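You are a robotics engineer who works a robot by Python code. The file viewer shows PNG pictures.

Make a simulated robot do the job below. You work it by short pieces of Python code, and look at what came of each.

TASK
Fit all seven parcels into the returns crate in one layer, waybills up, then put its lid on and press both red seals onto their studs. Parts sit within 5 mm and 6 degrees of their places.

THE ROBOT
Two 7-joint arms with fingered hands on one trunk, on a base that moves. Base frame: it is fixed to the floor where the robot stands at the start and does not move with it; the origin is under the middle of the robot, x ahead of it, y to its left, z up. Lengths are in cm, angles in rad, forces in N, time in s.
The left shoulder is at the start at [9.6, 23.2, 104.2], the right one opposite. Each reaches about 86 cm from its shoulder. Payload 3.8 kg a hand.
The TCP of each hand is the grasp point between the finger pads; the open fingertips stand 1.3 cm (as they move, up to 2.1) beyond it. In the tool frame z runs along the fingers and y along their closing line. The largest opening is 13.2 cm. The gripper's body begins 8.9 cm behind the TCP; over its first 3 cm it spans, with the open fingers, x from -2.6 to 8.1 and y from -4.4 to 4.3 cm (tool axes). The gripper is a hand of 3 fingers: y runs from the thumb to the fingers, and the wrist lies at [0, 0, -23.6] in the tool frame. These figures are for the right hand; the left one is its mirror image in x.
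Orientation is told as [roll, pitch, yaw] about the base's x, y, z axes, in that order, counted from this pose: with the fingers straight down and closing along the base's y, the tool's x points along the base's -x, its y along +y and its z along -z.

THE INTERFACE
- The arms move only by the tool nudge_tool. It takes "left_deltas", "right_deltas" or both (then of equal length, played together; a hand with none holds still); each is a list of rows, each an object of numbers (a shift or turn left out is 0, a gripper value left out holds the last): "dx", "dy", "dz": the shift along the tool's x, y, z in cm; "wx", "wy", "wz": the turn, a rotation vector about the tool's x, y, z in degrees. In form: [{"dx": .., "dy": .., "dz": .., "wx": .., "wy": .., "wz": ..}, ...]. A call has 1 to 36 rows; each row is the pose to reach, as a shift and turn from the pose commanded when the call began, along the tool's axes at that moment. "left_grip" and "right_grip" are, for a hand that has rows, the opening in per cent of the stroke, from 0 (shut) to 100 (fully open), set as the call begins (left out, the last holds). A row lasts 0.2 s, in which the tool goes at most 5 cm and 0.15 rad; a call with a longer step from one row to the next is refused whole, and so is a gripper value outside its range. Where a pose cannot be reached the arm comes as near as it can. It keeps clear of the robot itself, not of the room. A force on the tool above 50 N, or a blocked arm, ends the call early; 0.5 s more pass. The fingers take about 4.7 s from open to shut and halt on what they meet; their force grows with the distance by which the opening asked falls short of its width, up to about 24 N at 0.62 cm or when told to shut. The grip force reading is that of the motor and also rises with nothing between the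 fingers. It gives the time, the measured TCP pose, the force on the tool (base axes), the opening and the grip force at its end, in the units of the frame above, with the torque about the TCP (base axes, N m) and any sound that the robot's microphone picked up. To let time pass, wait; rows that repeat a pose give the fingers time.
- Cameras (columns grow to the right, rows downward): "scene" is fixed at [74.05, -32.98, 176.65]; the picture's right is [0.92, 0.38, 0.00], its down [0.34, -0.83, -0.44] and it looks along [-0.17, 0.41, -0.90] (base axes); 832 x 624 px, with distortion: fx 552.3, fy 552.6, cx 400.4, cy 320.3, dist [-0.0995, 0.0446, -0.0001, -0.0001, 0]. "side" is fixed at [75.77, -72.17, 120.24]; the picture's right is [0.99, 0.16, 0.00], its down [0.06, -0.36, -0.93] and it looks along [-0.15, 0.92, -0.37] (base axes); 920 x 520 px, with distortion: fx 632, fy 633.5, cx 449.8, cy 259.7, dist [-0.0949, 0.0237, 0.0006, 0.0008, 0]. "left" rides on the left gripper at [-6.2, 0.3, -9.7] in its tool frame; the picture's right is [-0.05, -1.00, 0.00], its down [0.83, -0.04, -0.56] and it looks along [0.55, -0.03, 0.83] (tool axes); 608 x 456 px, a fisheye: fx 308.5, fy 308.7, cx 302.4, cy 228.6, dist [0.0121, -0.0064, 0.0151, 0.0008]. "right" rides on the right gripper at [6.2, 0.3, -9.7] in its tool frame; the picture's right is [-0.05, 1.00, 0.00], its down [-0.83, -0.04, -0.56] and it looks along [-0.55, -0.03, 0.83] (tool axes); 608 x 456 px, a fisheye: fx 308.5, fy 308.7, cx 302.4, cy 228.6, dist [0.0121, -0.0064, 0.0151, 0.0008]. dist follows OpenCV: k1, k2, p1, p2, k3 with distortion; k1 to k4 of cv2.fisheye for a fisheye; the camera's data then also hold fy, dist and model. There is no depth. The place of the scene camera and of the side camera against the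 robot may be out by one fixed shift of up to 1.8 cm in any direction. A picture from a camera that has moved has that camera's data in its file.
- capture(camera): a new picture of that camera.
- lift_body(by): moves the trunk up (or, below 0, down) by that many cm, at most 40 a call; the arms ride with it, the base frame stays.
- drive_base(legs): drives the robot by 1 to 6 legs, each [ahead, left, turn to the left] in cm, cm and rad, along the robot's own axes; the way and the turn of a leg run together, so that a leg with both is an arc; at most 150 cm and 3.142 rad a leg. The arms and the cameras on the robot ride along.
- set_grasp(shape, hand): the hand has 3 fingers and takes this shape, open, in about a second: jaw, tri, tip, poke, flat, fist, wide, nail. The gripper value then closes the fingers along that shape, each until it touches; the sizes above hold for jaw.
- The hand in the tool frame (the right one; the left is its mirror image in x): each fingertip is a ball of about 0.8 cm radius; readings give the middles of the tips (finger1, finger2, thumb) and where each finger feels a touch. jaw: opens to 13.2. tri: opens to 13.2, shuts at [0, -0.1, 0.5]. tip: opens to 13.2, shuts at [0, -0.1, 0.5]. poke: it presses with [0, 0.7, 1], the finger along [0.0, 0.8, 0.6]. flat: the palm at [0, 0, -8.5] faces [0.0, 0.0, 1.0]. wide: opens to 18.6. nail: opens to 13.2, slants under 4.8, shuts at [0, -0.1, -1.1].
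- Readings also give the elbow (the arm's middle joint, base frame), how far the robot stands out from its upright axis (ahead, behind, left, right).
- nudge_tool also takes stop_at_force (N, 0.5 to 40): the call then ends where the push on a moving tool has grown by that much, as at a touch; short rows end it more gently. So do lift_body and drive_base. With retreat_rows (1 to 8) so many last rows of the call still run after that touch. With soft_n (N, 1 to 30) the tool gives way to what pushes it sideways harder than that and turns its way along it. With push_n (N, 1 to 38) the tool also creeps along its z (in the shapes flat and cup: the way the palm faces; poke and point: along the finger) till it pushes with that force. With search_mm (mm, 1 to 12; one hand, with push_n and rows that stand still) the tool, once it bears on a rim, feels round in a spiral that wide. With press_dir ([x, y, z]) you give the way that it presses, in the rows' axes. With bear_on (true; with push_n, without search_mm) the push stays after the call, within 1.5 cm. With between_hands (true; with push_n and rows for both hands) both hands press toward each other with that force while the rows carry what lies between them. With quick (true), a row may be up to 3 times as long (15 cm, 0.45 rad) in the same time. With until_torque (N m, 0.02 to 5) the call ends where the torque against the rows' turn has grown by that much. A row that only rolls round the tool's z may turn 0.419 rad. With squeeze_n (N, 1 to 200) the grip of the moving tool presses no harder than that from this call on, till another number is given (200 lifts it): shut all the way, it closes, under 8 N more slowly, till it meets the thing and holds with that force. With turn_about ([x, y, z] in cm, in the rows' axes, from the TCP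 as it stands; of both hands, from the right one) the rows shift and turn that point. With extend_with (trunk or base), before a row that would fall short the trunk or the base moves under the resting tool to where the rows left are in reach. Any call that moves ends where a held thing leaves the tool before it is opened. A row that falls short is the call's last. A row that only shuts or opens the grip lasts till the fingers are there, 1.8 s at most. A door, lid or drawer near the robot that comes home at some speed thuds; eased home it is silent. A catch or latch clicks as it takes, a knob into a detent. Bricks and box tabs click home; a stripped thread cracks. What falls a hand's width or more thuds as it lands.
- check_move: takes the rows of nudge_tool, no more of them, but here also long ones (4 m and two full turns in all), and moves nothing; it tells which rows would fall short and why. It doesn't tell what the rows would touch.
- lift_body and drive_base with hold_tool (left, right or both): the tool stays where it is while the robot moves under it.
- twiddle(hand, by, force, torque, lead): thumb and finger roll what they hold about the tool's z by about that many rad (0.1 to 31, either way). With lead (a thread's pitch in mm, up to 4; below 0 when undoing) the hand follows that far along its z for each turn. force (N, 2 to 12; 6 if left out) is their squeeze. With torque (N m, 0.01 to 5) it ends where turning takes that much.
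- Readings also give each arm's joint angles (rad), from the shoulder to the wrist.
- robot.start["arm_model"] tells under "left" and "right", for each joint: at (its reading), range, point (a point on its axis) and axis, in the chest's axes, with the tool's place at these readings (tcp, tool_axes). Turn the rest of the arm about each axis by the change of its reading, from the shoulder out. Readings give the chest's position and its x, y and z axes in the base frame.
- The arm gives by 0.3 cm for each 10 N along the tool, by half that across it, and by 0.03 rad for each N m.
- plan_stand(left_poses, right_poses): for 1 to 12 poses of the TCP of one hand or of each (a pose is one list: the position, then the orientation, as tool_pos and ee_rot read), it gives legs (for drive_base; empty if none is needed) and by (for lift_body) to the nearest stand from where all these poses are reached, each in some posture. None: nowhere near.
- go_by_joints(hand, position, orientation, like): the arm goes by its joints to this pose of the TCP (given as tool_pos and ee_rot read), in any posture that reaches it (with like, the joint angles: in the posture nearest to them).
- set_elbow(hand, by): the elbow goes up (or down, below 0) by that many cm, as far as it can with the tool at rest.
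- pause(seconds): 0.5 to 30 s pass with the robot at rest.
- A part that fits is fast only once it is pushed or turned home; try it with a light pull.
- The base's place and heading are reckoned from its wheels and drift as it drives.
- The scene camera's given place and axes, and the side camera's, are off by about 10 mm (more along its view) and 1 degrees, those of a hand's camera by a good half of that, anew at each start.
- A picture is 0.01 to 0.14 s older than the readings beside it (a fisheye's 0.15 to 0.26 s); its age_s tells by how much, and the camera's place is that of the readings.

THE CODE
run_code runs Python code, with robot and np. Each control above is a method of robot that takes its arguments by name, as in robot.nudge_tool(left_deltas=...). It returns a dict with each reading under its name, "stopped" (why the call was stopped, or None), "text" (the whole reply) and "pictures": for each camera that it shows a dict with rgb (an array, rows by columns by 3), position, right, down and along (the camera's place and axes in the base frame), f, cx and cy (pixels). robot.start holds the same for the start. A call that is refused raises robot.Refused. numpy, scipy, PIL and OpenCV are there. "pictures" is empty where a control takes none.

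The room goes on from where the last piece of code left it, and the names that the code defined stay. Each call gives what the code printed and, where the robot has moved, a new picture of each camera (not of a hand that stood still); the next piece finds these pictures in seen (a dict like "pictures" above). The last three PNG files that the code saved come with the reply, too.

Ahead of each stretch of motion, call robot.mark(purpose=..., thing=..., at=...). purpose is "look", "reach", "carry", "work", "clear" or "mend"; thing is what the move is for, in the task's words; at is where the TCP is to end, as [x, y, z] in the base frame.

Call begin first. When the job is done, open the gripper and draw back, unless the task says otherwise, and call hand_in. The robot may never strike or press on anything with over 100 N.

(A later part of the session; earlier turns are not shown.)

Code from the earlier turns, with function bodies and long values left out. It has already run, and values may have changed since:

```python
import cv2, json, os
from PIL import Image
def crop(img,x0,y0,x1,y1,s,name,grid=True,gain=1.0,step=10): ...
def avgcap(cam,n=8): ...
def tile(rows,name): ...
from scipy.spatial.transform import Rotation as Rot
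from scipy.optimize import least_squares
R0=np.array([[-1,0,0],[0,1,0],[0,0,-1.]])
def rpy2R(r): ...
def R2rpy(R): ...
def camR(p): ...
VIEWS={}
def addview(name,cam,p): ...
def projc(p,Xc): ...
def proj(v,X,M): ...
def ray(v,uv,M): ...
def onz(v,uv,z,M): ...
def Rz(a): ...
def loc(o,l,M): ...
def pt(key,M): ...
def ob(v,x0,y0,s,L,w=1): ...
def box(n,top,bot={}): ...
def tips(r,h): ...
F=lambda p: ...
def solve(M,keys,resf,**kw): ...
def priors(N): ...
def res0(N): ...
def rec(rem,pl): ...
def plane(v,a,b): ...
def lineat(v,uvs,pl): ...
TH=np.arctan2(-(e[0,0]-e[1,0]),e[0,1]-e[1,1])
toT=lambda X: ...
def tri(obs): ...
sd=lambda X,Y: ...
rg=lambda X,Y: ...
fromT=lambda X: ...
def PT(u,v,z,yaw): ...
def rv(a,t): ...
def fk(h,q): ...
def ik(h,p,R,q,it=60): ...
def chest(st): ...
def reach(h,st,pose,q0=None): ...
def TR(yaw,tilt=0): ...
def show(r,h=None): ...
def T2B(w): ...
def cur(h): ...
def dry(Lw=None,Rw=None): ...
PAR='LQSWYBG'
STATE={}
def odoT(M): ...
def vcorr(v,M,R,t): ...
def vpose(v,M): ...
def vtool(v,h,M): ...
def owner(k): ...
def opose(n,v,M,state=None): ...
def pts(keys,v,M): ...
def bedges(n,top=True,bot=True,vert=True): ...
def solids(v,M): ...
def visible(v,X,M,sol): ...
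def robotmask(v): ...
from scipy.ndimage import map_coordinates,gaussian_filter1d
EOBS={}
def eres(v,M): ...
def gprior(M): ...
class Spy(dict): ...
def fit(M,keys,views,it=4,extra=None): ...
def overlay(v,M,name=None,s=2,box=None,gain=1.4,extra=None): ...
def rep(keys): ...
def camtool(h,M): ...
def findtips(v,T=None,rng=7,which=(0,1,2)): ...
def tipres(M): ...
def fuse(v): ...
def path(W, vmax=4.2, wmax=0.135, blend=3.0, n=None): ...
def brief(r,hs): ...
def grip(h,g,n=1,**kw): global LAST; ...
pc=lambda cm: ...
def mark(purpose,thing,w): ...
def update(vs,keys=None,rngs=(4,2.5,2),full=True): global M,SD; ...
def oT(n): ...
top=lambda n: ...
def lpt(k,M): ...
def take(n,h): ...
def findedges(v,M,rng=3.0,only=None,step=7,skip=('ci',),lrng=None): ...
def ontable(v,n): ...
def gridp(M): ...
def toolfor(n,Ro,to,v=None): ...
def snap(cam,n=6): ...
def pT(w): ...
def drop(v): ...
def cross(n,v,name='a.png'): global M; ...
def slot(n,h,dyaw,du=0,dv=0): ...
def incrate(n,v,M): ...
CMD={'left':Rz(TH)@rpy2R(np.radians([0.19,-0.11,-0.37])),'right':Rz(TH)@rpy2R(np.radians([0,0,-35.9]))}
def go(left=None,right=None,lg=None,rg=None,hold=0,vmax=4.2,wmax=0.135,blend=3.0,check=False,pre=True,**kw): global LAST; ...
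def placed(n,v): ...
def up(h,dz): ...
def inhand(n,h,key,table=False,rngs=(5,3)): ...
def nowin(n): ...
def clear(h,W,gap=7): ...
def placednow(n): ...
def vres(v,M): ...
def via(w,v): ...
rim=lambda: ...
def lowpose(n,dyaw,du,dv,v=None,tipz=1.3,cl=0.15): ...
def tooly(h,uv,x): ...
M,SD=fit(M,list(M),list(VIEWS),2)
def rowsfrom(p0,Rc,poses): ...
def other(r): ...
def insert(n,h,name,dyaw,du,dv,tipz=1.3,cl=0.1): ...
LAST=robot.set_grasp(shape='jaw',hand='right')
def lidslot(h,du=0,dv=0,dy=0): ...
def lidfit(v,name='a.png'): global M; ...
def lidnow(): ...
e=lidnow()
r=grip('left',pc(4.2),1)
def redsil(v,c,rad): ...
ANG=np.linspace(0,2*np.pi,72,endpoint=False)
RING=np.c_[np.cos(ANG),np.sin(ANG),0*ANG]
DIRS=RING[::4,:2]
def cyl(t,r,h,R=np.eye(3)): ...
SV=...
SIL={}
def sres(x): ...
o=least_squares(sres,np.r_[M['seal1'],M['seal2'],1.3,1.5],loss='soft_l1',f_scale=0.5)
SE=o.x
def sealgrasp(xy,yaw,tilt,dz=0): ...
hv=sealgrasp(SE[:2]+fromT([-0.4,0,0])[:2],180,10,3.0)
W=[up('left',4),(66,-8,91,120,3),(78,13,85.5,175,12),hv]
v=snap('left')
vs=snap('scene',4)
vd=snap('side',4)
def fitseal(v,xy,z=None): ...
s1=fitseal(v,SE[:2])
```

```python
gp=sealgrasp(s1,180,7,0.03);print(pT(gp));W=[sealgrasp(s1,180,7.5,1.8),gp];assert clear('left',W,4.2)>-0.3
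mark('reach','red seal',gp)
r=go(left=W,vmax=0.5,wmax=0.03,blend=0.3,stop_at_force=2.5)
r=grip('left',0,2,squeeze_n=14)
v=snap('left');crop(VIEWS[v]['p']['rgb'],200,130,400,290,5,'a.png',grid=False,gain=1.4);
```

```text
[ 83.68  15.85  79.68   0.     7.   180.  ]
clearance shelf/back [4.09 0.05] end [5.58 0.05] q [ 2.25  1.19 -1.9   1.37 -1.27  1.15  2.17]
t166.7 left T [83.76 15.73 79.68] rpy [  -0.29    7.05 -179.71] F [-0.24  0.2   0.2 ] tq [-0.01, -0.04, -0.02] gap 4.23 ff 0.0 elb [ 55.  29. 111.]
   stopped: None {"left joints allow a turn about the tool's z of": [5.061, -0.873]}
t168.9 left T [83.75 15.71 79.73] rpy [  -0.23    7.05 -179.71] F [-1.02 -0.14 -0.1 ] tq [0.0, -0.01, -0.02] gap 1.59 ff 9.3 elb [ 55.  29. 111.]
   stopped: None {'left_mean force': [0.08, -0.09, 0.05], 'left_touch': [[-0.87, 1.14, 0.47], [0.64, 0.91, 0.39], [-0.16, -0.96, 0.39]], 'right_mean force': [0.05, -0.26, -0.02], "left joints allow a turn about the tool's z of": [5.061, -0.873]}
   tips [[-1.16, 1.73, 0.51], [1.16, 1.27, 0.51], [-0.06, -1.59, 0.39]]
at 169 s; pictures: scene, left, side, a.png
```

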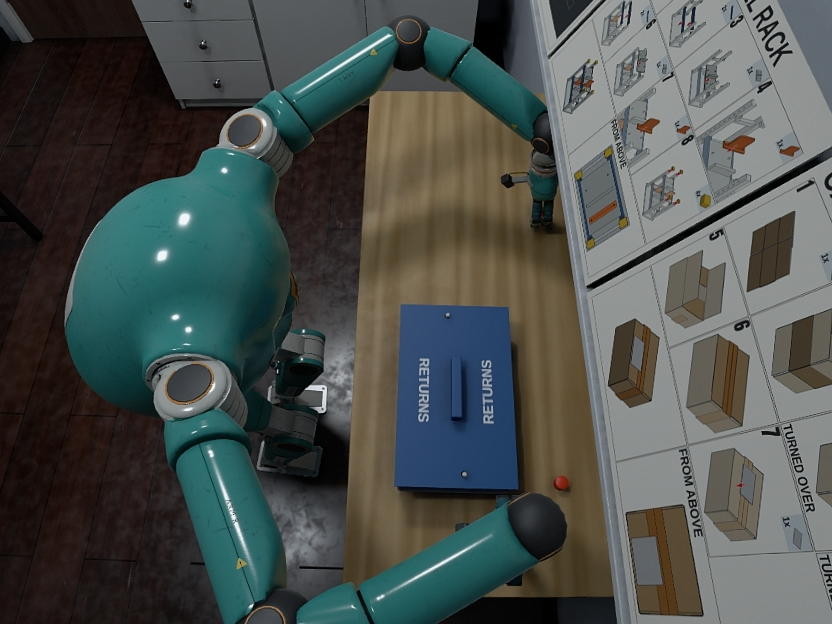

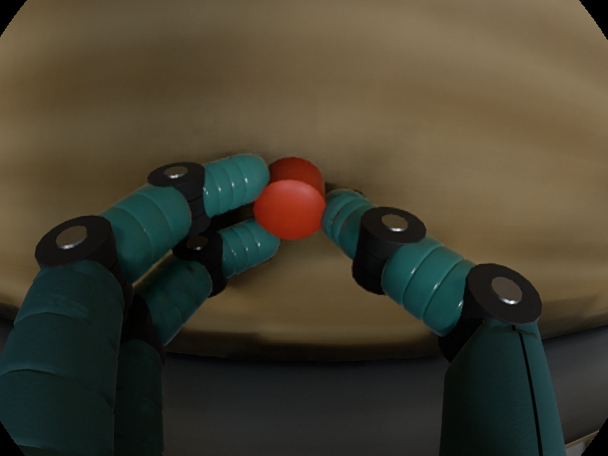

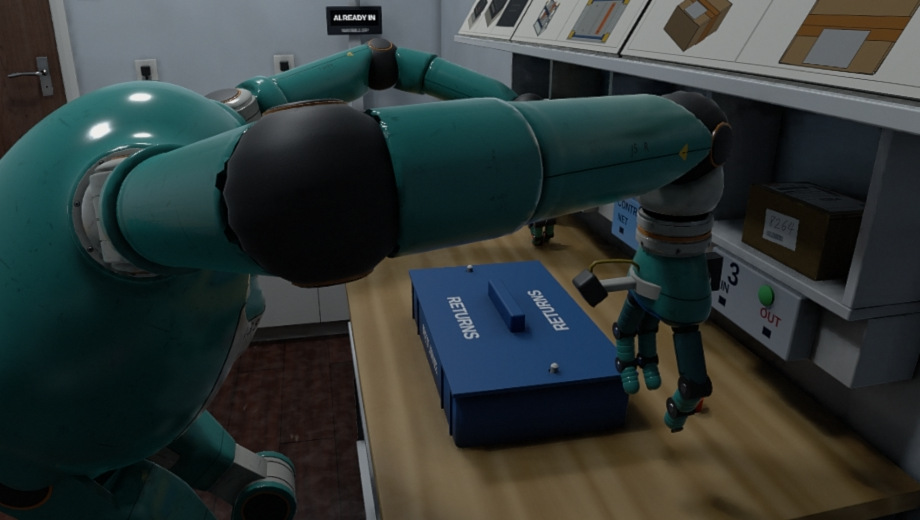

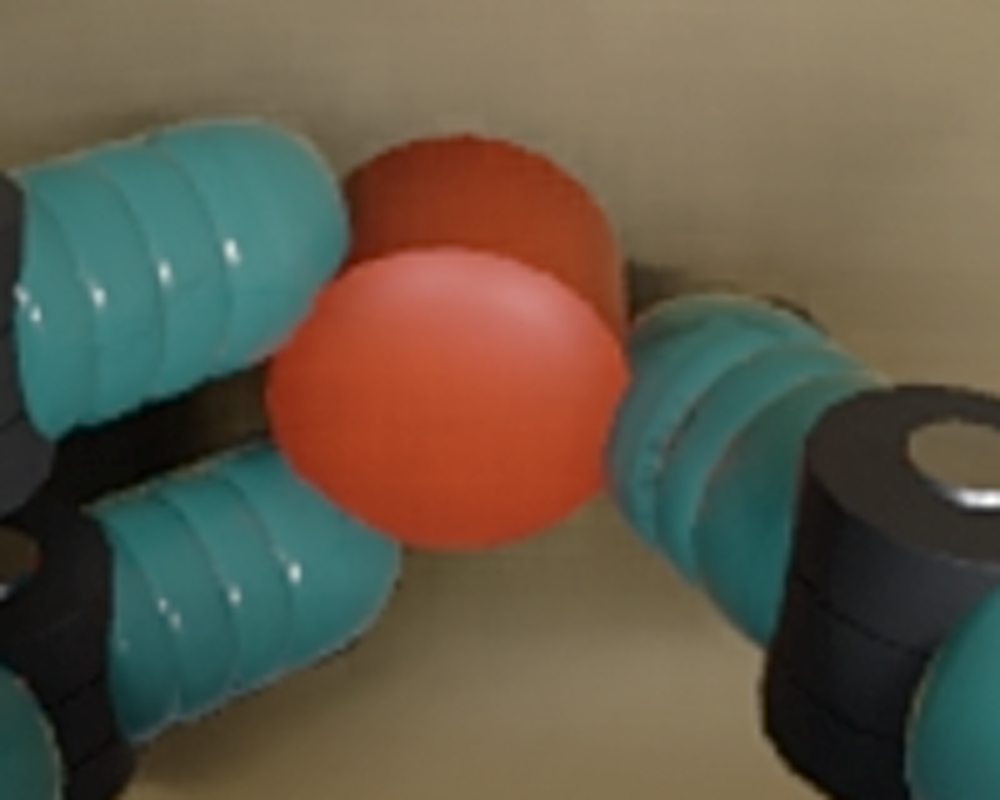

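```python
def sealinhand(v,x0,name=None,rngs=(8,5,3,2),axsd=0.1):
    V=VIEWS[v];h=V['cam'];Rc,tc=camtool(h,M);im=V['p']['rgb'].astype(np.float32);x=np.array(x0,float)
    def P(x):
        R=Rot.from_rotvec([x[3],x[4],0]).as_matrix()@R0;return x[:3]+np.vstack([RING*1.16,RING*1.16+[0,0,1.56]])@R.T,R
    for rng in rngs:
        X,R=P(x);uv=projc(V['p'],(X-tc)@Rc);vis=np.r_[((tc-X[:72])*(RING@R.T)).sum(1)>0.3,np.ones(72,bool)];E=[]
        for i in np.where(vis)[0]:
            b=i//72*72;tg=uv[b+(i+1)%72]-uv[b+(i-1)%72];tg/=np.linalg.norm(tg);n=np.array([-tg[1],tg[0]])
            if n@(uv[i]-uv[b:b+72].mean(0))<0:n=-n
            d=np.arange(-rng-2,rng+2.01,.25);G=uv[i]+d[:,None]*n
            pr=np.stack([map_coordinates(im[...,k],[G[:,1],G[:,0]],order=1) for k in range(3)],1);g=np.linalg.norm(gaussian_filter1d(pr,3,axis=0,order=1,mode='nearest'),axis=1)*4
            red=(pr[:,0]-pr[:,1])/(pr[:,0]+8)>0.3;g[8:]*=red[:-8];j=8+np.argmax(g[8:-8])
            if g[j]>5 and not(i<72 and pr[j+7,1]>pr[j+7,0]):E.append((i,uv[i]+d[j]*n,n))
        I=[e[0] for e in E];U=np.array([e[1] for e in E]);N=np.array([e[2] for e in E])
        o=least_squares(lambda y:np.r_[((projc(V['p'],(P(y)[0][I]-tc)@Rc)-U)*N).sum(1),(y-x0)/[.3,.3,.1,axsd,axsd]],x,loss='soft_l1',f_scale=0.5);x=o.x
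    print('seal in hand',x[:3],np.degrees(x[3:]),len(E),np.median(np.abs(o.fun)).round(2))
    if name:
        c=crop(V['p']['rgb'],210,100,400,290,4,None,grid=False,gain=1.3)
        for q in projc(V['p'],(P(x)[0][vis]-tc)@Rc)[::2]:cv2.circle(c,tuple(((q-[210,100]+.5)*4).astype(int).tolist()),1,(255,255,0),-1)
        Image.fromarray(c).save(name)
    return x
SH={}
SH['left']=sealinhand(v,[-0.35,0.2,1.55,0,np.radians(-7)])
p,R=cur('left');print('axis by table',np.degrees(np.cross([0,0,-1.],R.T@[0,0,1.])),'bottom z',(p+R@SH['left'][:3])[2])
def studpos(sg): Rc,tc=opose('crate',None,M,STATE);return tc+Rc@np.array([-1.31*sg,14.31*sg,M['blk'][6]])
def sealpose(h,X,yaw,x=None):
    x=SH[h] if x is None else x;R=Rz(TH+np.radians(yaw))@R0@Rot.from_rotvec([x[3],x[4],0]).as_matrix().T;return X-R@x[:3],R
hv=sealpose('left',studpos(1)+[0,0,2.6],90);q=pT(hv);print(q)
W=[(83,15.7,82,180,10),(77,11,86.5,168,12),(66,-6,91.5,105,3),(hv[0]+[0,0,1],hv[1]),hv];assert clear('left',W,2)>-0.3
mark('carry','red seal',hv)
go(left=W,blend=1.5,hold=2,vmax=3.5);print(LAST['left_fingertips'])
v=snap('left');SH['left']=sealinhand(v,SH['left'],'a.png');update([v],rngs=(5,3));rep(['v_'+v]);print(proj(v,studpos(1),M))
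```

```text
seal in hand [-0.28  0.2   1.72] [ 1.5  -5.31] 97 0.25
axis by table [-0.23 -7.03 -0.  ] bottom z 77.98885376228826
[ 63.7  -12.24  90.39   1.5    5.31  90.07]
clearance shelf/back [2.82 0.26] end [ 9.47 19.12] q [ 2.49  0.9  -1.61  1.84 -1.12  1.32  1.42]
t172.8 left T [ 63.87 -12.29  90.66] rpy [ 1.55  5.56 89.93] F [ 0.76  0.56 -0.1 ] tq [0.0, 0.02, 0.05] gap 1.51 ff 10.2 elb [ 58.  19. 118.]
   stopped: None {'left_mean force': [-0.11, 0.25, 0.16], 'left_touch': [[-0.86, 1.14, 0.55], [0.72, 0.92, 0.38], [-0.12, -1.0, 0.47]], 'right_mean force': [0.11, -0.13, -0.18], "left joints allow a turn about the tool's z of": [4.538, -1.92]}
[[-1.24, 1.58, 0.46], [1.16, 1.27, 0.51], [-0.06, -1.59, 0.39]]
seal in hand [-0.25  0.19  1.78] [ 0.57 -5.34] 75 0.29
edges [184] med [0.31]
v_left70 [ 0.05 -0.02 -0.12] [ 0.03 -0.02  0.  ] sd [0.03 0.02 0.02]
[[291.27 151.42]]
at 173 s; pictures: scene, left, side, a.png
```

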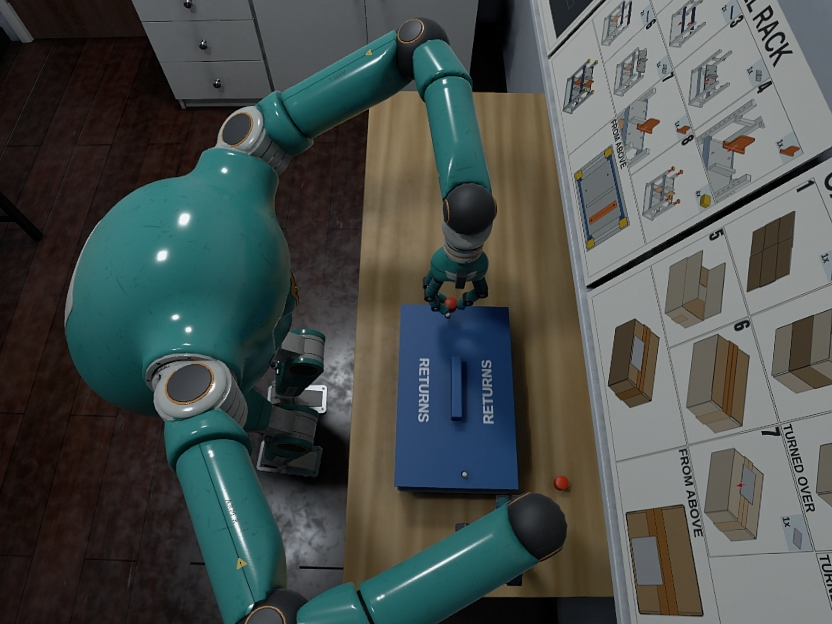

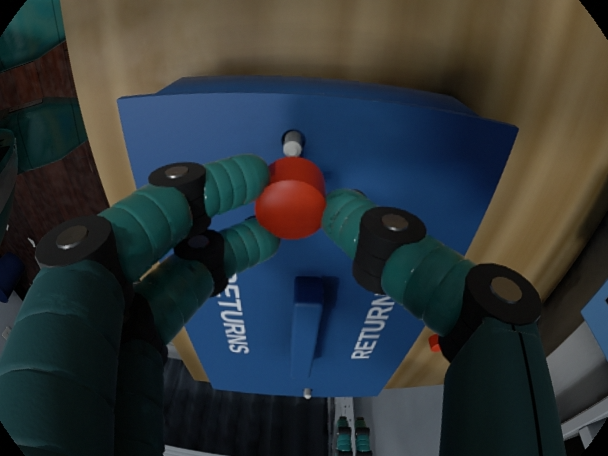

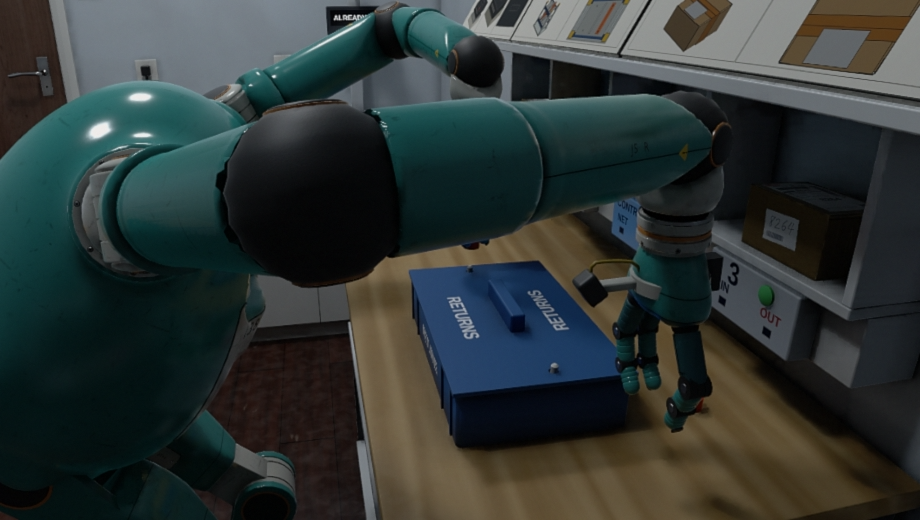

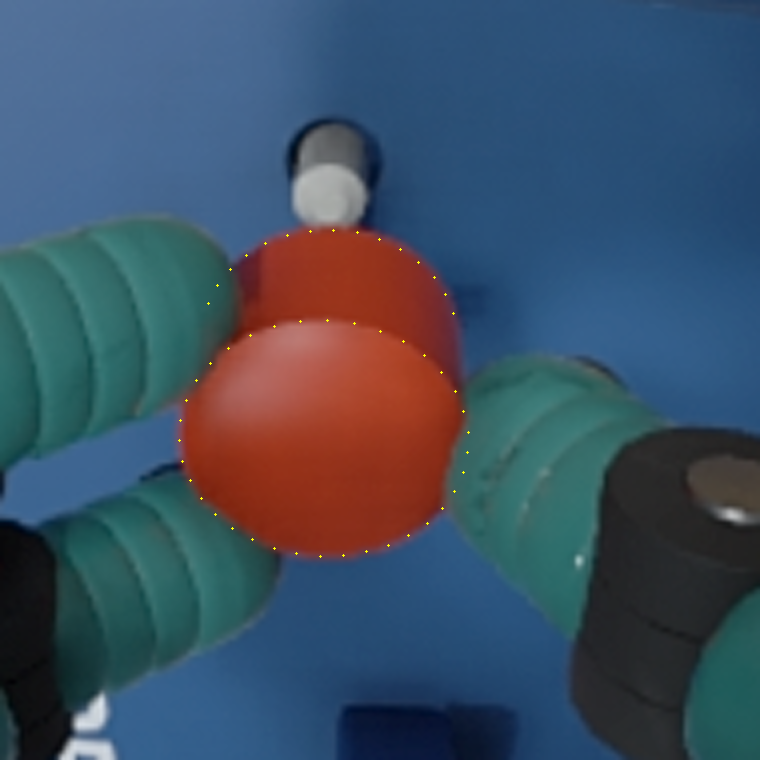

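```python
SH['left']=np.array([-0.33,0.2,1.65,np.radians(0.5),np.radians(-6)])
def rawpoint(X,v):
    h=VIEWS[v]['cam'];Rv,tv=vtool(v,h,M);p,R=VIEWS[v]['raw'];return p+R@Rv.T@(X-tv)
Xs=onz(v,[(291.75,151.25)],studpos(1)[2],M)[0];ST={1:rawpoint(Xs,v)};print(toT(studpos(1)),toT(Xs),toT(ST[1]))
def sealnow(h,sg): p,R=cur(h);return toT(p+R@SH[h][:3]-ST[sg])[0]
mark('carry','red seal',sealpose('left',ST[1]+[0,0,-1.0],90))
go(left=[sealpose('left',ST[1]+[0,0,1.8],90),sealpose('left',ST[1]+[0,0,0.3],90)],vmax=0.6,wmax=0.02,blend=0.2);e=sealnow('left',1);print(e)
p,R=cur('left');c=-0.7*fromT([e[0],e[1],0])*(np.hypot(e[0],e[1])>0.08)
r=go(left=[(p+c+[0,0,-0.1],R),(p+c+[0,0,-e[2]-1.1],R)],vmax=0.18,wmax=0.02,blend=0.02,stop_at_force=5);print(sealnow('left',1),r['left_fingertips']);other(r)
v=snap('left');x=sealinhand(v,SH['left'],'a.png')
```

```text
[[ 63.46 -12.11  86.04]] [[ 63.48 -12.1   86.04]] [[ 63.49 -12.07  86.22]]
t174.4 left T [ 63.48 -12.19  88.04] rpy [ 0.63  5.96 90.39] F [-0.03 -0.63  0.  ] tq [0.0, 0.0, -0.01] gap 1.51 ff 9.3 elb [ 58.  19. 117.]
   stopped: None {'left_touch': [[-0.85, 1.14, 0.48], [0.77, 0.99, 0.45], [-0.11, -1.02, 0.4]], "left joints allow a turn about the tool's z of": [4.538, -1.92]}
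[-0.23  0.04  0.15]
t176.6 left T [ 63.78 -12.16  87.01] rpy [ 0.57  6.02 90.27] F [-0.43 -2.19  2.7 ] tq [-0.02, 0.0, 0.02] gap 1.53 ff 13.9 elb [ 58.  19. 116.]
   stopped: None {'left_touch': [[-0.92, 1.06, 0.57], [0.74, 0.87, 0.34], [-0.1, -1.05, 0.4]], "left joints allow a turn about the tool's z of": [4.538, -1.92]}
[ 0.07  0.06 -0.88] [[-1.24, 1.58, 0.46], [1.16, 1.16, 0.47], [-0.06, -1.59, 0.39]]
[]
pose mismatch [-0.24 -0.16 -0.19]
seal in hand [-0.15  0.25  1.79] [-1.1  -3.05] 72 0.28
at 177 s; pictures: scene, left, side, a.png
```

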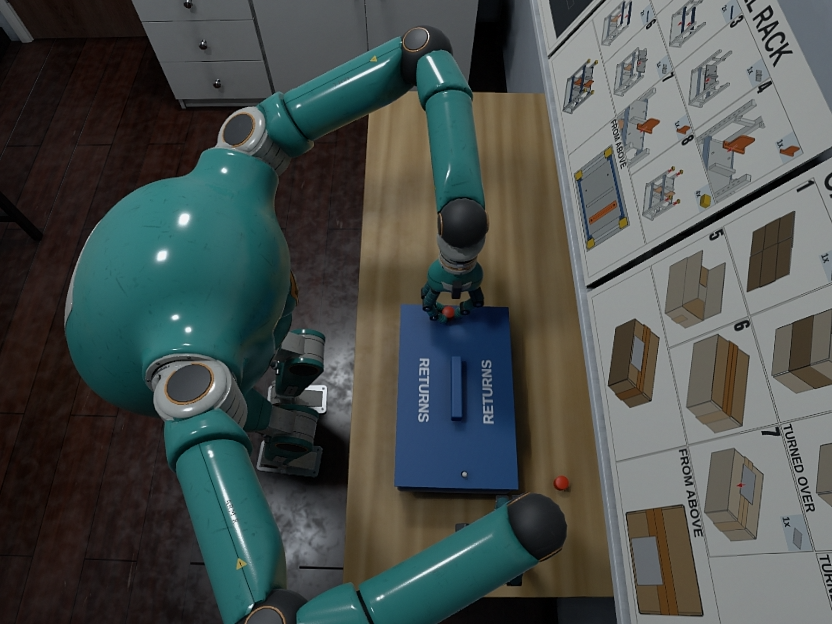

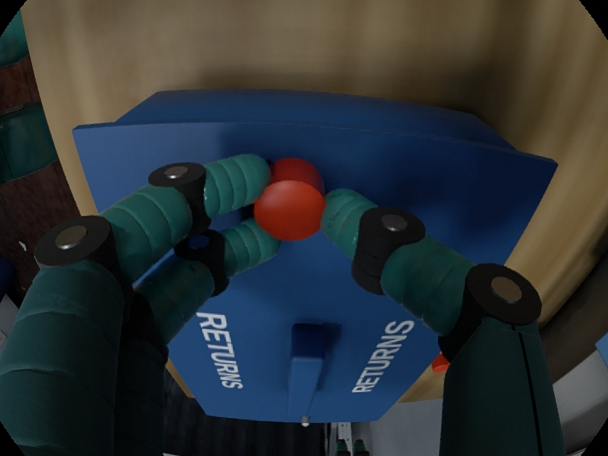

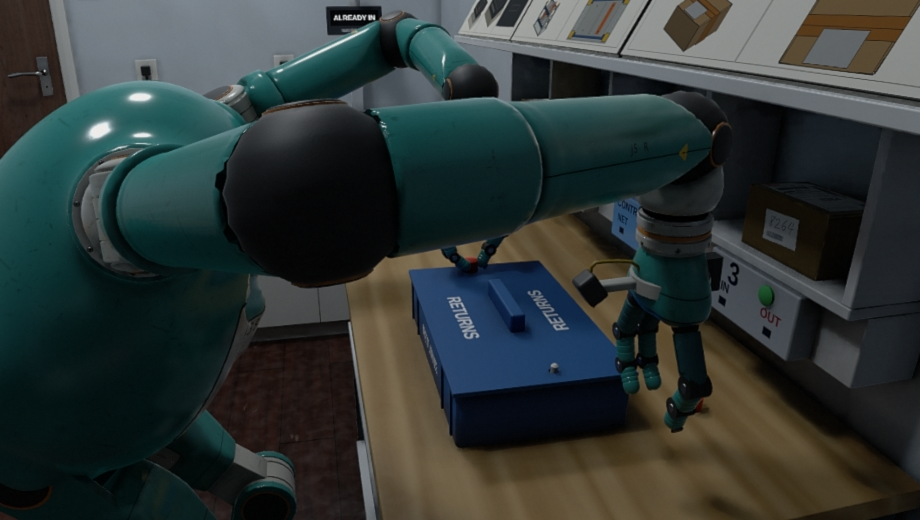

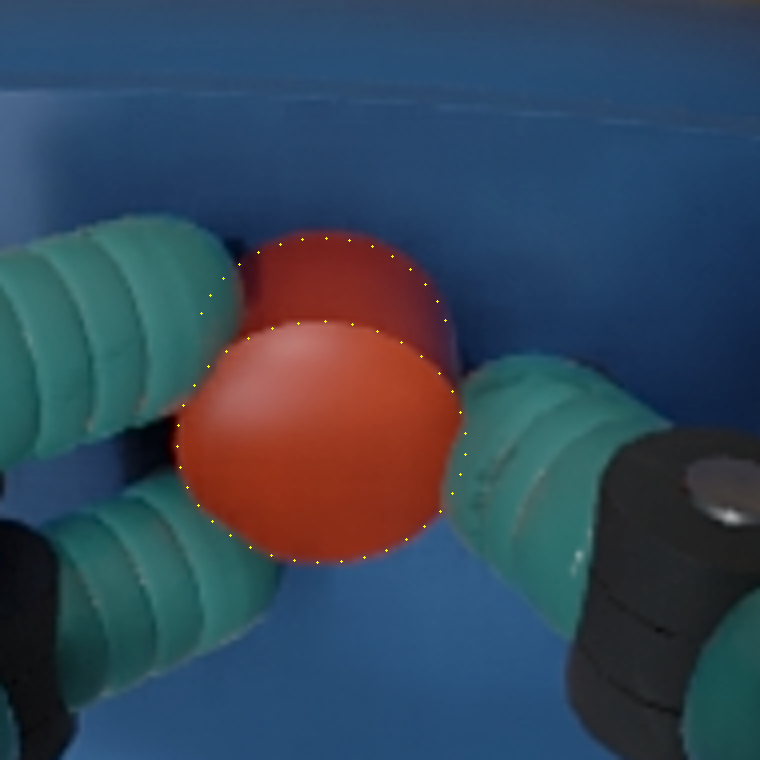

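```python
def press(h,F,n=12,**kw):
    global LAST
    d=CMD[h].T@[0,0,-1.]
    LAST=robot.nudge_tool(**{h+'_deltas':[dict(dx=0.)]*n},push_n=F,press_dir=[float(a) for a in d],**kw);brief(LAST,[h]);other(LAST);return LAST
mark('work','red seal',up('left',-0.2))
r=press('left',16,12);print(sealnow('left',1),r['left_fingertips'])
v=snap('left');x=sealinhand(v,SH['left'],'a.png')
```

```text
t179.2 left T [ 63.69 -12.39  86.56] rpy [ 0.29  6.25 90.33] F [-0.85 -2.46 15.7 ] tq [0.01, 0.05, 0.05] gap 1.6 ff 14.5 elb [ 58.  19. 116.]
   stopped: None {'left_mean force': [-1.12, -2.95, 13.69], 'left_touch': [[-1.02, 1.19, 0.52], [0.78, 0.86, 0.38], [-0.15, -0.97, 0.3]], 'right_mean force': [0.02, 0.09, 0.06], "left joints allow a turn about the tool's z of": [4.538, -1.92], 'heard': 'snap'}
['heard: snap']
[-0.01 -0.17 -1.34] [[-1.2, 1.72, 0.36], [1.16, 1.16, 0.47], [-0.07, -1.45, 0.3]]
seal in hand [-0.21  0.27  1.48] [-0.33 -5.66] 72 0.24
at 179 s; pictures: scene, left, side, a.png
```

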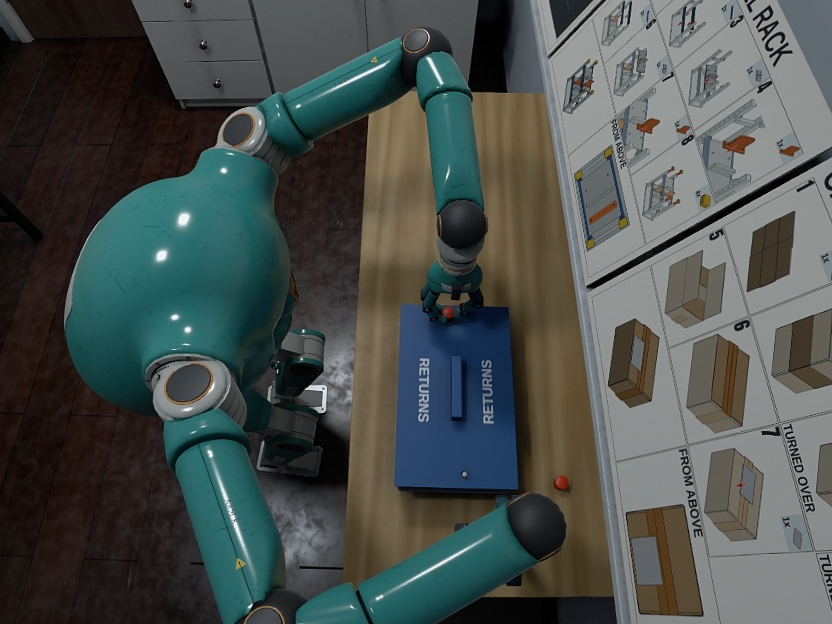

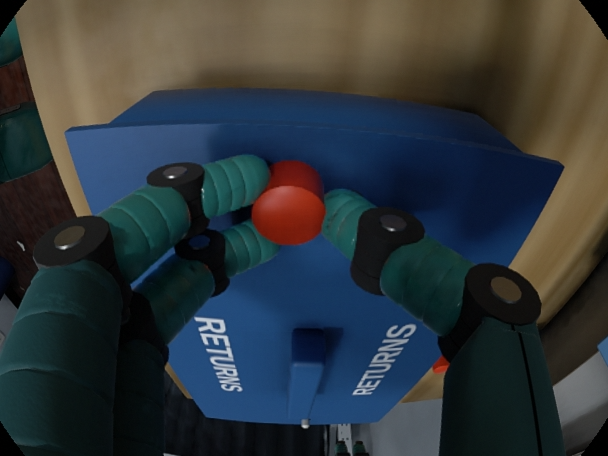

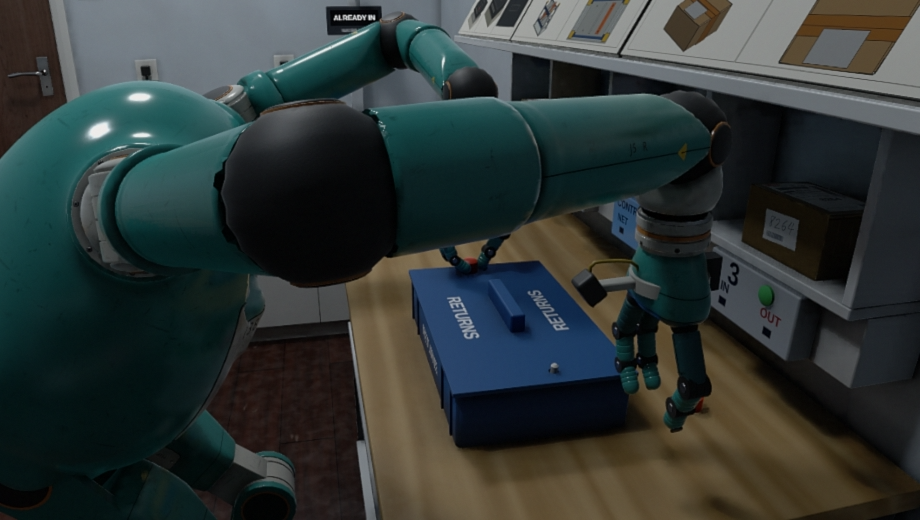

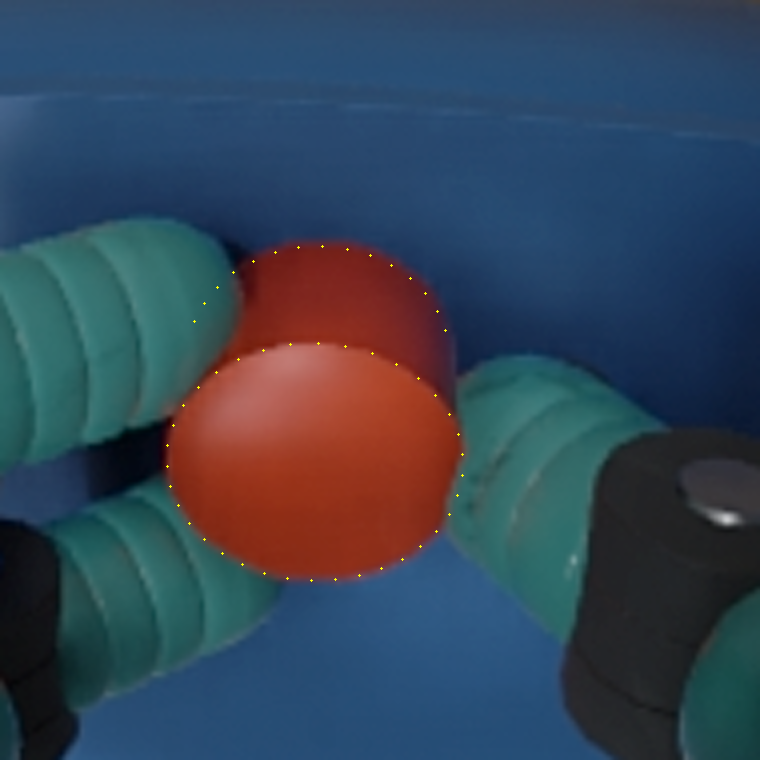

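```python
def pull(h,F=4,n=8):
    global LAST
    d=CMD[h].T@[0,0,1.]
    LAST=robot.nudge_tool(**{h+'_deltas':[dict(dx=0.)]*n},push_n=F,press_dir=[float(a) for a in d]);brief(LAST,[h]);other(LAST);return LAST
mark('work','red seal',up('left',0.2))
r=pull('left');print(sealnow('left',1),r['left_fingertips'])
```

```text
t181.3 left T [ 63.77 -12.14  87.82] rpy [ 0.52  6.07 90.5 ] F [ 0.55  0.86 -0.3 ] tq [0.01, -0.03, 0.01] gap 1.46 ff 9.8 elb [ 58.  19. 116.]
   stopped: None {'left_mean force': [0.07, -1.38, 0.67], 'left_touch': [[-0.88, 1.17, 0.52], [0.75, 0.91, 0.46], [-0.11, -0.99, 0.47]], 'right_mean force': [-0.05, 0.06, -0.14], "left joints allow a turn about the tool's z of": [4.538, -1.92], 'heard': 'pop'}
['heard: pop']
[ 0.06  0.09 -0.07] [[-1.28, 1.52, 0.51], [1.16, 1.16, 0.47], [-0.06, -1.55, 0.41]]
at 181 s; pictures: scene, left, side
```

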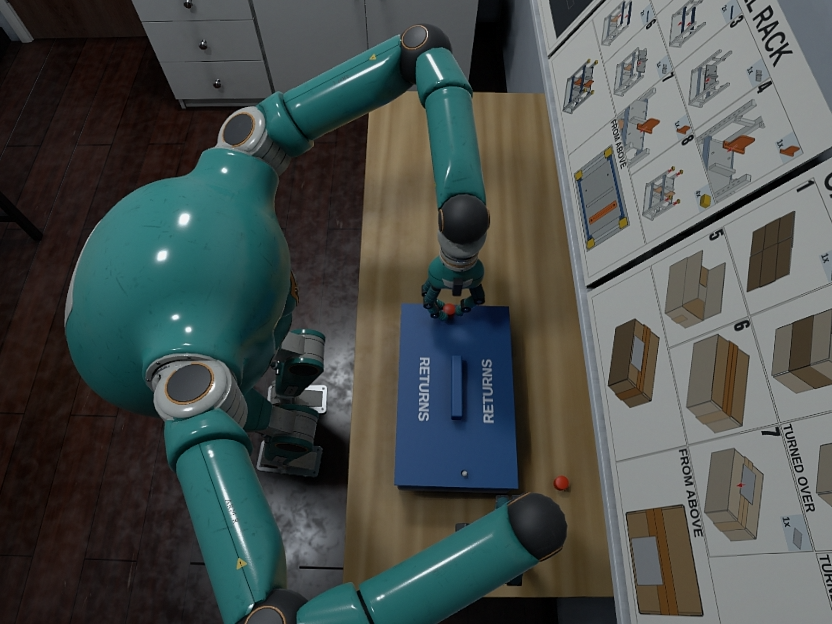

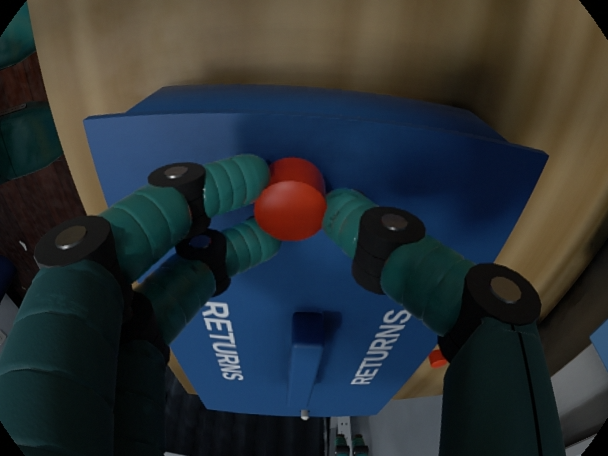

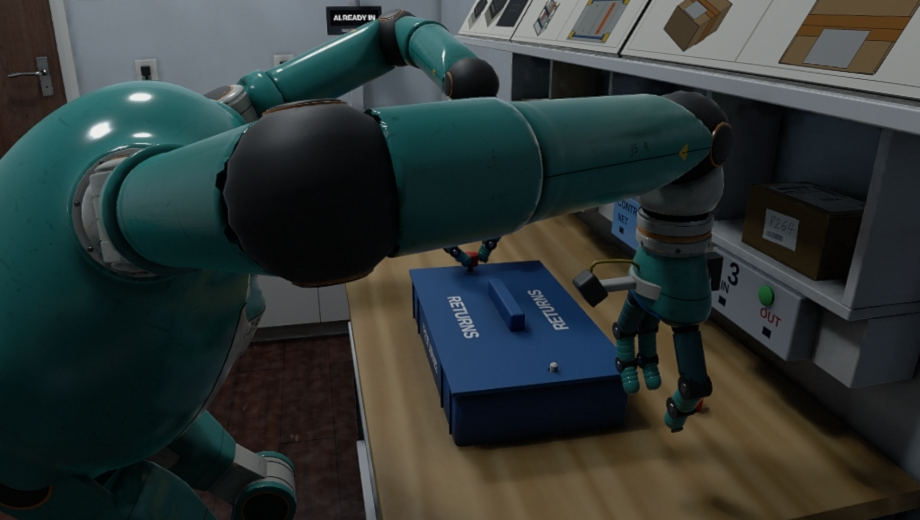

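```python
def recrate(tag,cams=('scene','side')):
    for n in PAR:STATE[n]='?'
    M['crate%s_p'%tag]=(M[STATE['crate'][1]] if 'crate' in STATE else M['crate'][:3]).copy();STATE['crate']=('at','crate%s_p'%tag)
    M['lid%s_p'%tag]=M[STATE['lid'][1]].copy();STATE['lid']=('at','lid%s_p'%tag)
    vs=[snap(c,4) for c in cams];update(vs,['crate%s_p'%tag,'lid%s_p'%tag],rngs=(4,3,2),full=False);rep(['crate','lid_p','crate%s_p'%tag,'lid%s_p'%tag]);return vs
vs=recrate('1',('scene','side','left'));v=vs[2];rep(['v_'+v])
x=sealinhand(v,SH['left'])
Rv,tv=vtool(v,'left',M);print('seal - stud',toT(tv+Rv@x[:3]-studpos(1)),toT(tv+Rv@SH['left'][:3]-studpos(1)))
rr=avgcap('right',4)['rgb']
tile([[crop(VIEWS[vs[1]]['p']['rgb'],440,235,505,290,7,None,grid=False,gain=1.7),crop(VIEWS[vs[0]]['p']['rgb'],420,285,480,335,7,None,grid=False,gain=1.7),crop(rr,495,40,560,105,7,None,grid=False)],[overlay(v,M,None,s=2,box=(60,60,580,300))]],'a.png')
```

```text
edges [111, 110, 177] med [0.28, 0.2, 0.16]
crate [ 64.62 -26.44] -0.57 [18.42 31.46  6.53  0.32  0.41] sd [0.02 0.02]
lid_p [ 64.65 -26.37] -0.57 [] sd [0.02 0.02]
crate1_p [ 64.63 -26.12] -0.67 [] sd [0.03 0.02]
lid1_p [ 64.69 -26.13] -0.73 [] sd [0.02 0.02]
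v_left75 [ 0.02  0.16 -0.08] [ 0.06 -0.01 -0.05] sd [0.03 0.02 0.01]
seal in hand [-0.23  0.23  1.68] [-0.78 -4.36] 72 0.24
seal - stud [[ 0.05 -0.1  -0.06]] [[ 0.08 -0.   -0.04]]
at 181 s; pictures: a.png
```

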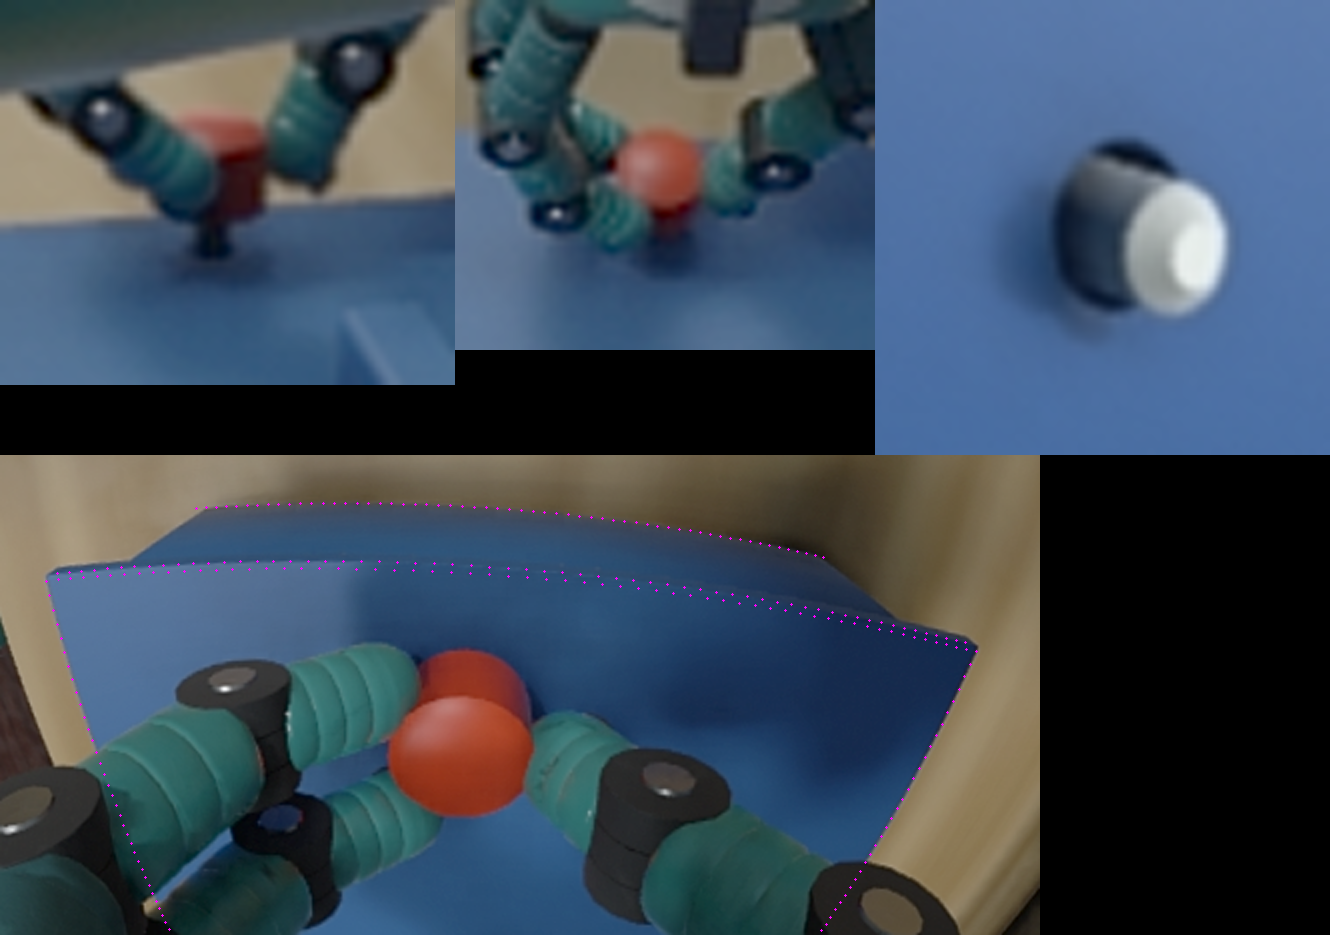

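```python
mark('mend','red seal',up('left',2.7))
go(left=[up('left',2.7)],vmax=1.2,hold=1);other(LAST)
v=snap('left');update([v]+vs[:2],['crate1_p','lid1_p'],rngs=(6,4,2.5),full=False);rep(['v_'+v,'crate1_p']);x=sealinhand(v,SH['left'],'a.png');print(proj(v,studpos(1),M),LAST['left_fingertips'])
```

```text
t182.6 left T [ 63.72 -12.08  90.41] rpy [ 0.52  6.07 90.5 ] F [0.11 0.28 1.  ] tq [0.0, -0.03, 0.0] gap 1.46 ff 9.8 elb [ 57.  19. 118.]
   stopped: None {'left_touch': [[-0.88, 1.06, 0.5], [0.78, 0.92, 0.45], [-0.13, -1.01, 0.36]], "left joints allow a turn about the tool's z of": [4.538, -1.92]}
[]
edges [180, 109, 107] med [0.13, 0.5, 0.89]
v_left76 [-0.18  0.63 -0.1 ] [0.07 0.04 0.  ] sd [0.03 0.03 0.01]
crate1_p [ 64.64 -25.63] -0.71 [] sd [0.03 0.03]
seal in hand [-0.27  0.22  1.64] [-0.5  -5.05] 77 0.24
[[292.2  154.24]] [[-1.28, 1.52, 0.51], [1.16, 1.16, 0.47], [-0.06, -1.55, 0.41]]
at 183 s; pictures: scene, left, side, a.png
```

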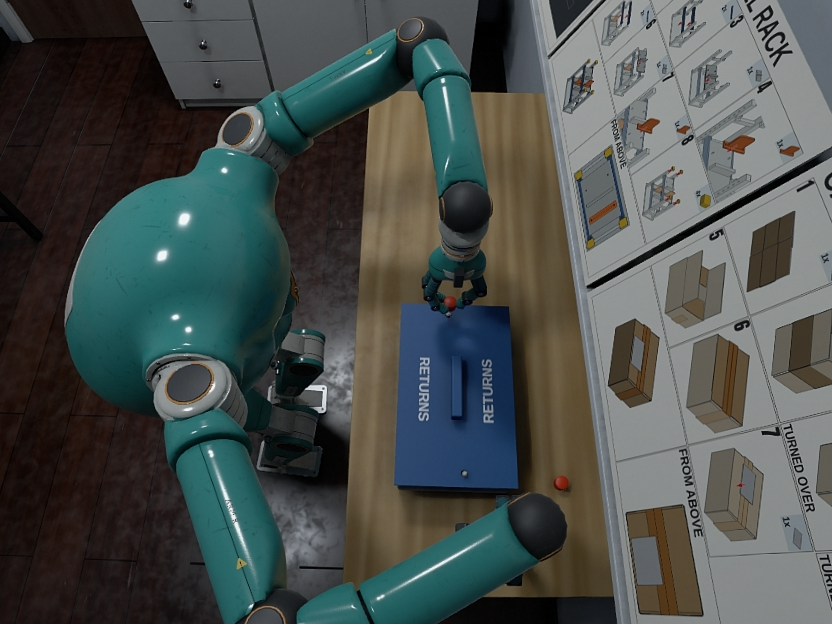

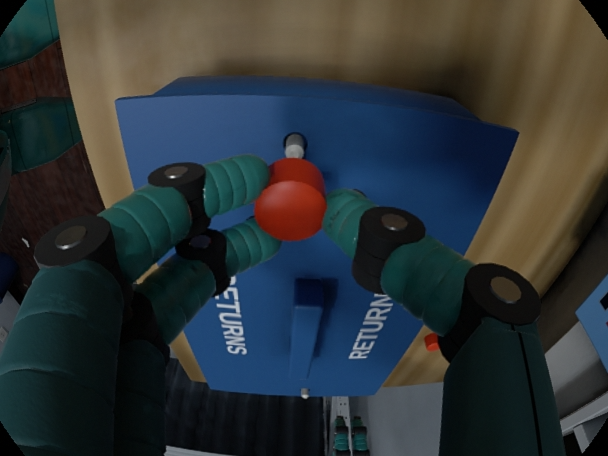

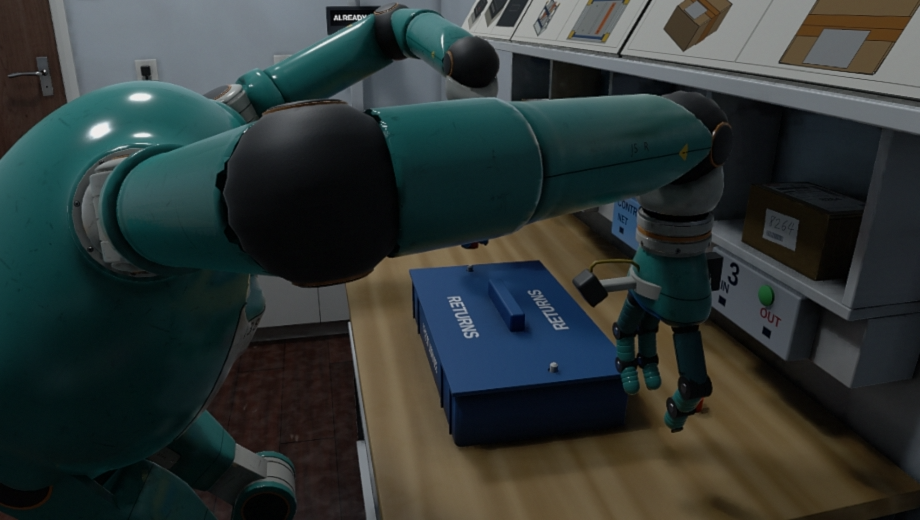

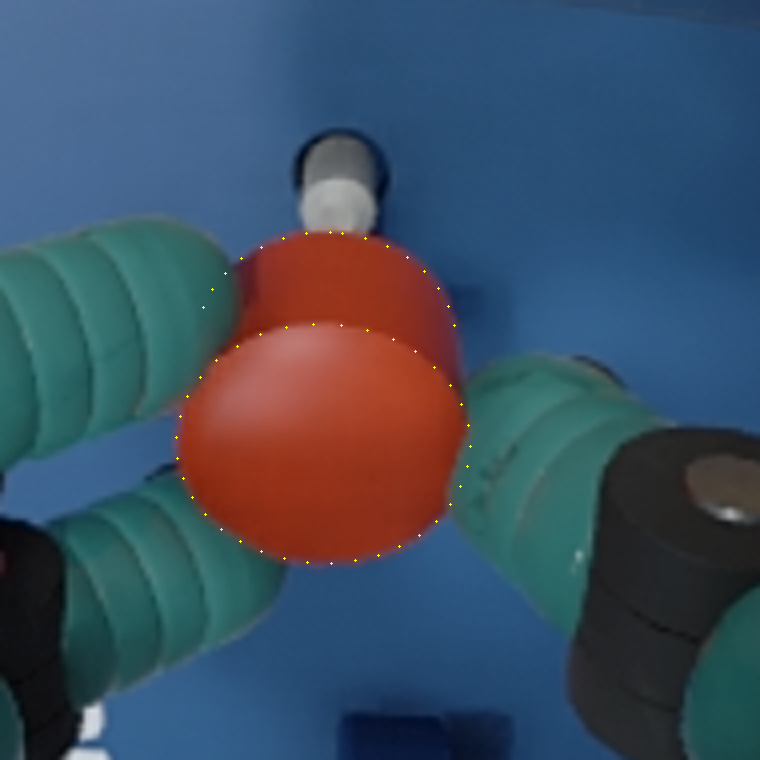

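```python
drop(vs[2]);M['crate1_p']=M['crate'][:3]+np.r_[fromT([0,.2,0])[:2],0];M['lid1_p']=M['lid_p']+np.r_[fromT([0,.2,0])[:2],0]
update(vs[:2],['crate1_p','lid1_p'],rngs=(2,2),full=False);rep(['crate1_p','lid1_p'])
EOBS.pop(v,None);M['v_'+v]=M['v_left70'].copy();VIEWS[v]['skip']=['crate','lid']
Xs=onz(v,[(294.1,155.0)],studpos(1)[2],M)[0];ST[1]=Xs-M['v_'+v][:3];print(toT(studpos(1)),toT(Xs),toT(ST[1]),toT(rawpoint(Xs,v)))
SH['left']=np.array([-0.28,0.22,1.63,np.radians(-0.4),np.radians(-5.6)])
mark('mend','red seal',sealpose('left',ST[1]+[0,0,-1.0],90.4))
go(left=[sealpose('left',ST[1]+[0,0,1.8],90.4),sealpose('left',ST[1]+[0,0,0.35],90.4)],vmax=0.6,wmax=0.02,blend=0.2);e=sealnow('left',1);print(e)
p,R=cur('left');c=-0.6*fromT([e[0],e[1],0])*(np.hypot(e[0],e[1])>0.08)
r=go(left=[(p+c+[0,0,-0.1],R),(p+c+[0,0,-e[2]-1.0],R)],vmax=0.18,wmax=0.02,blend=0.02,stop_at_force=5);e=sealnow('left',1);print(e);other(r)
assert e[2]<-0.5
r=press('left',20,14);print(sealnow('left',1),r['left_fingertips'])
LAST=robot.pause(seconds=0.5);brief(LAST,['left']);other(LAST)
```

```text
edges [110, 110] med [0.22, 0.16]
crate1_p [ 64.64 -26.31] -0.92 [] sd [0.03 0.03]
lid1_p [ 64.69 -26.09] -0.75 [] sd [0.02 0.02]
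[[ 63.56 -11.98  86.04]] [[ 63.58 -12.02  86.04]] [[ 63.54 -11.98  86.16]] [[ 63.53 -11.97  86.17]]
t184.1 left T [ 63.76 -12.07  88.21] rpy [-0.69  5.5  89.99] F [ 0.57  0.1  -0.4 ] tq [0.02, 0.0, 0.04] gap 1.46 ff 10.0 elb [ 58.  19. 117.]
   stopped: None {'left_touch': [[-0.89, 1.13, 0.46], [0.65, 0.92, 0.5], [-0.08, -0.94, 0.43]], "left joints allow a turn about the tool's z of": [4.538, -1.92]}
[0.02 0.03 0.39]
t186.3 left T [ 63.79 -12.19  86.9 ] rpy [-0.8   5.5  89.99] F [-0.52  0.31  0.9 ] tq [0.03, 0.02, 0.02] gap 1.47 ff 9.8 elb [ 58.  19. 116.]
   stopped: None {'left_touch': [[-0.94, 1.05, 0.52], [0.66, 0.95, 0.57], [-0.06, -1.03, 0.33]], "left joints allow a turn about the tool's z of": [4.538, -1.92]}
[ 0.06 -0.09 -0.92]
[]
t189.3 left T [ 63.75 -12.28  86.52] rpy [-0.63  5.5  89.99] F [-1.43  2.92 19.4 ] tq [0.1, 0.23, -0.01] gap 1.88 ff 14.4 elb [ 58.  18. 116.]
   stopped: None {'left_mean force': [-2.75, 1.4, 17.21], 'left_touch': [[-1.26, 1.28, 0.75], [0.73, 0.74, 0.29], [-0.1, -0.85, 0.32]], 'right_mean force': [-0.1, 0.05, 0.1], "left joints allow a turn about the tool's z of": [4.538, -1.571], 'heard': 'snap'}
['heard: snap']
[ 0.01 -0.18 -1.3 ] [[-1.2, 1.59, 0.31], [1.27, 1.13, 0.48], [0.0, -1.48, 0.29]]
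t189.8 left T [ 63.75 -12.28  86.52] rpy [-0.63  5.5  89.99] F [-2.55  2.82 19.9 ] tq [0.11, 0.2, -0.01] gap 1.88 ff 13.5 elb [ 58.  18. 116.]
   stopped: None {'left_mean force': [-2.93, 1.74, 19.37], 'left_touch': [[-1.31, 1.22, 0.63], [0.73, 0.83, 0.34], [-0.08, -0.91, 0.35]], 'right_mean force': [-0.15, -0.14, 0.34]}
[]
at 190 s; pictures: scene, left, side
```

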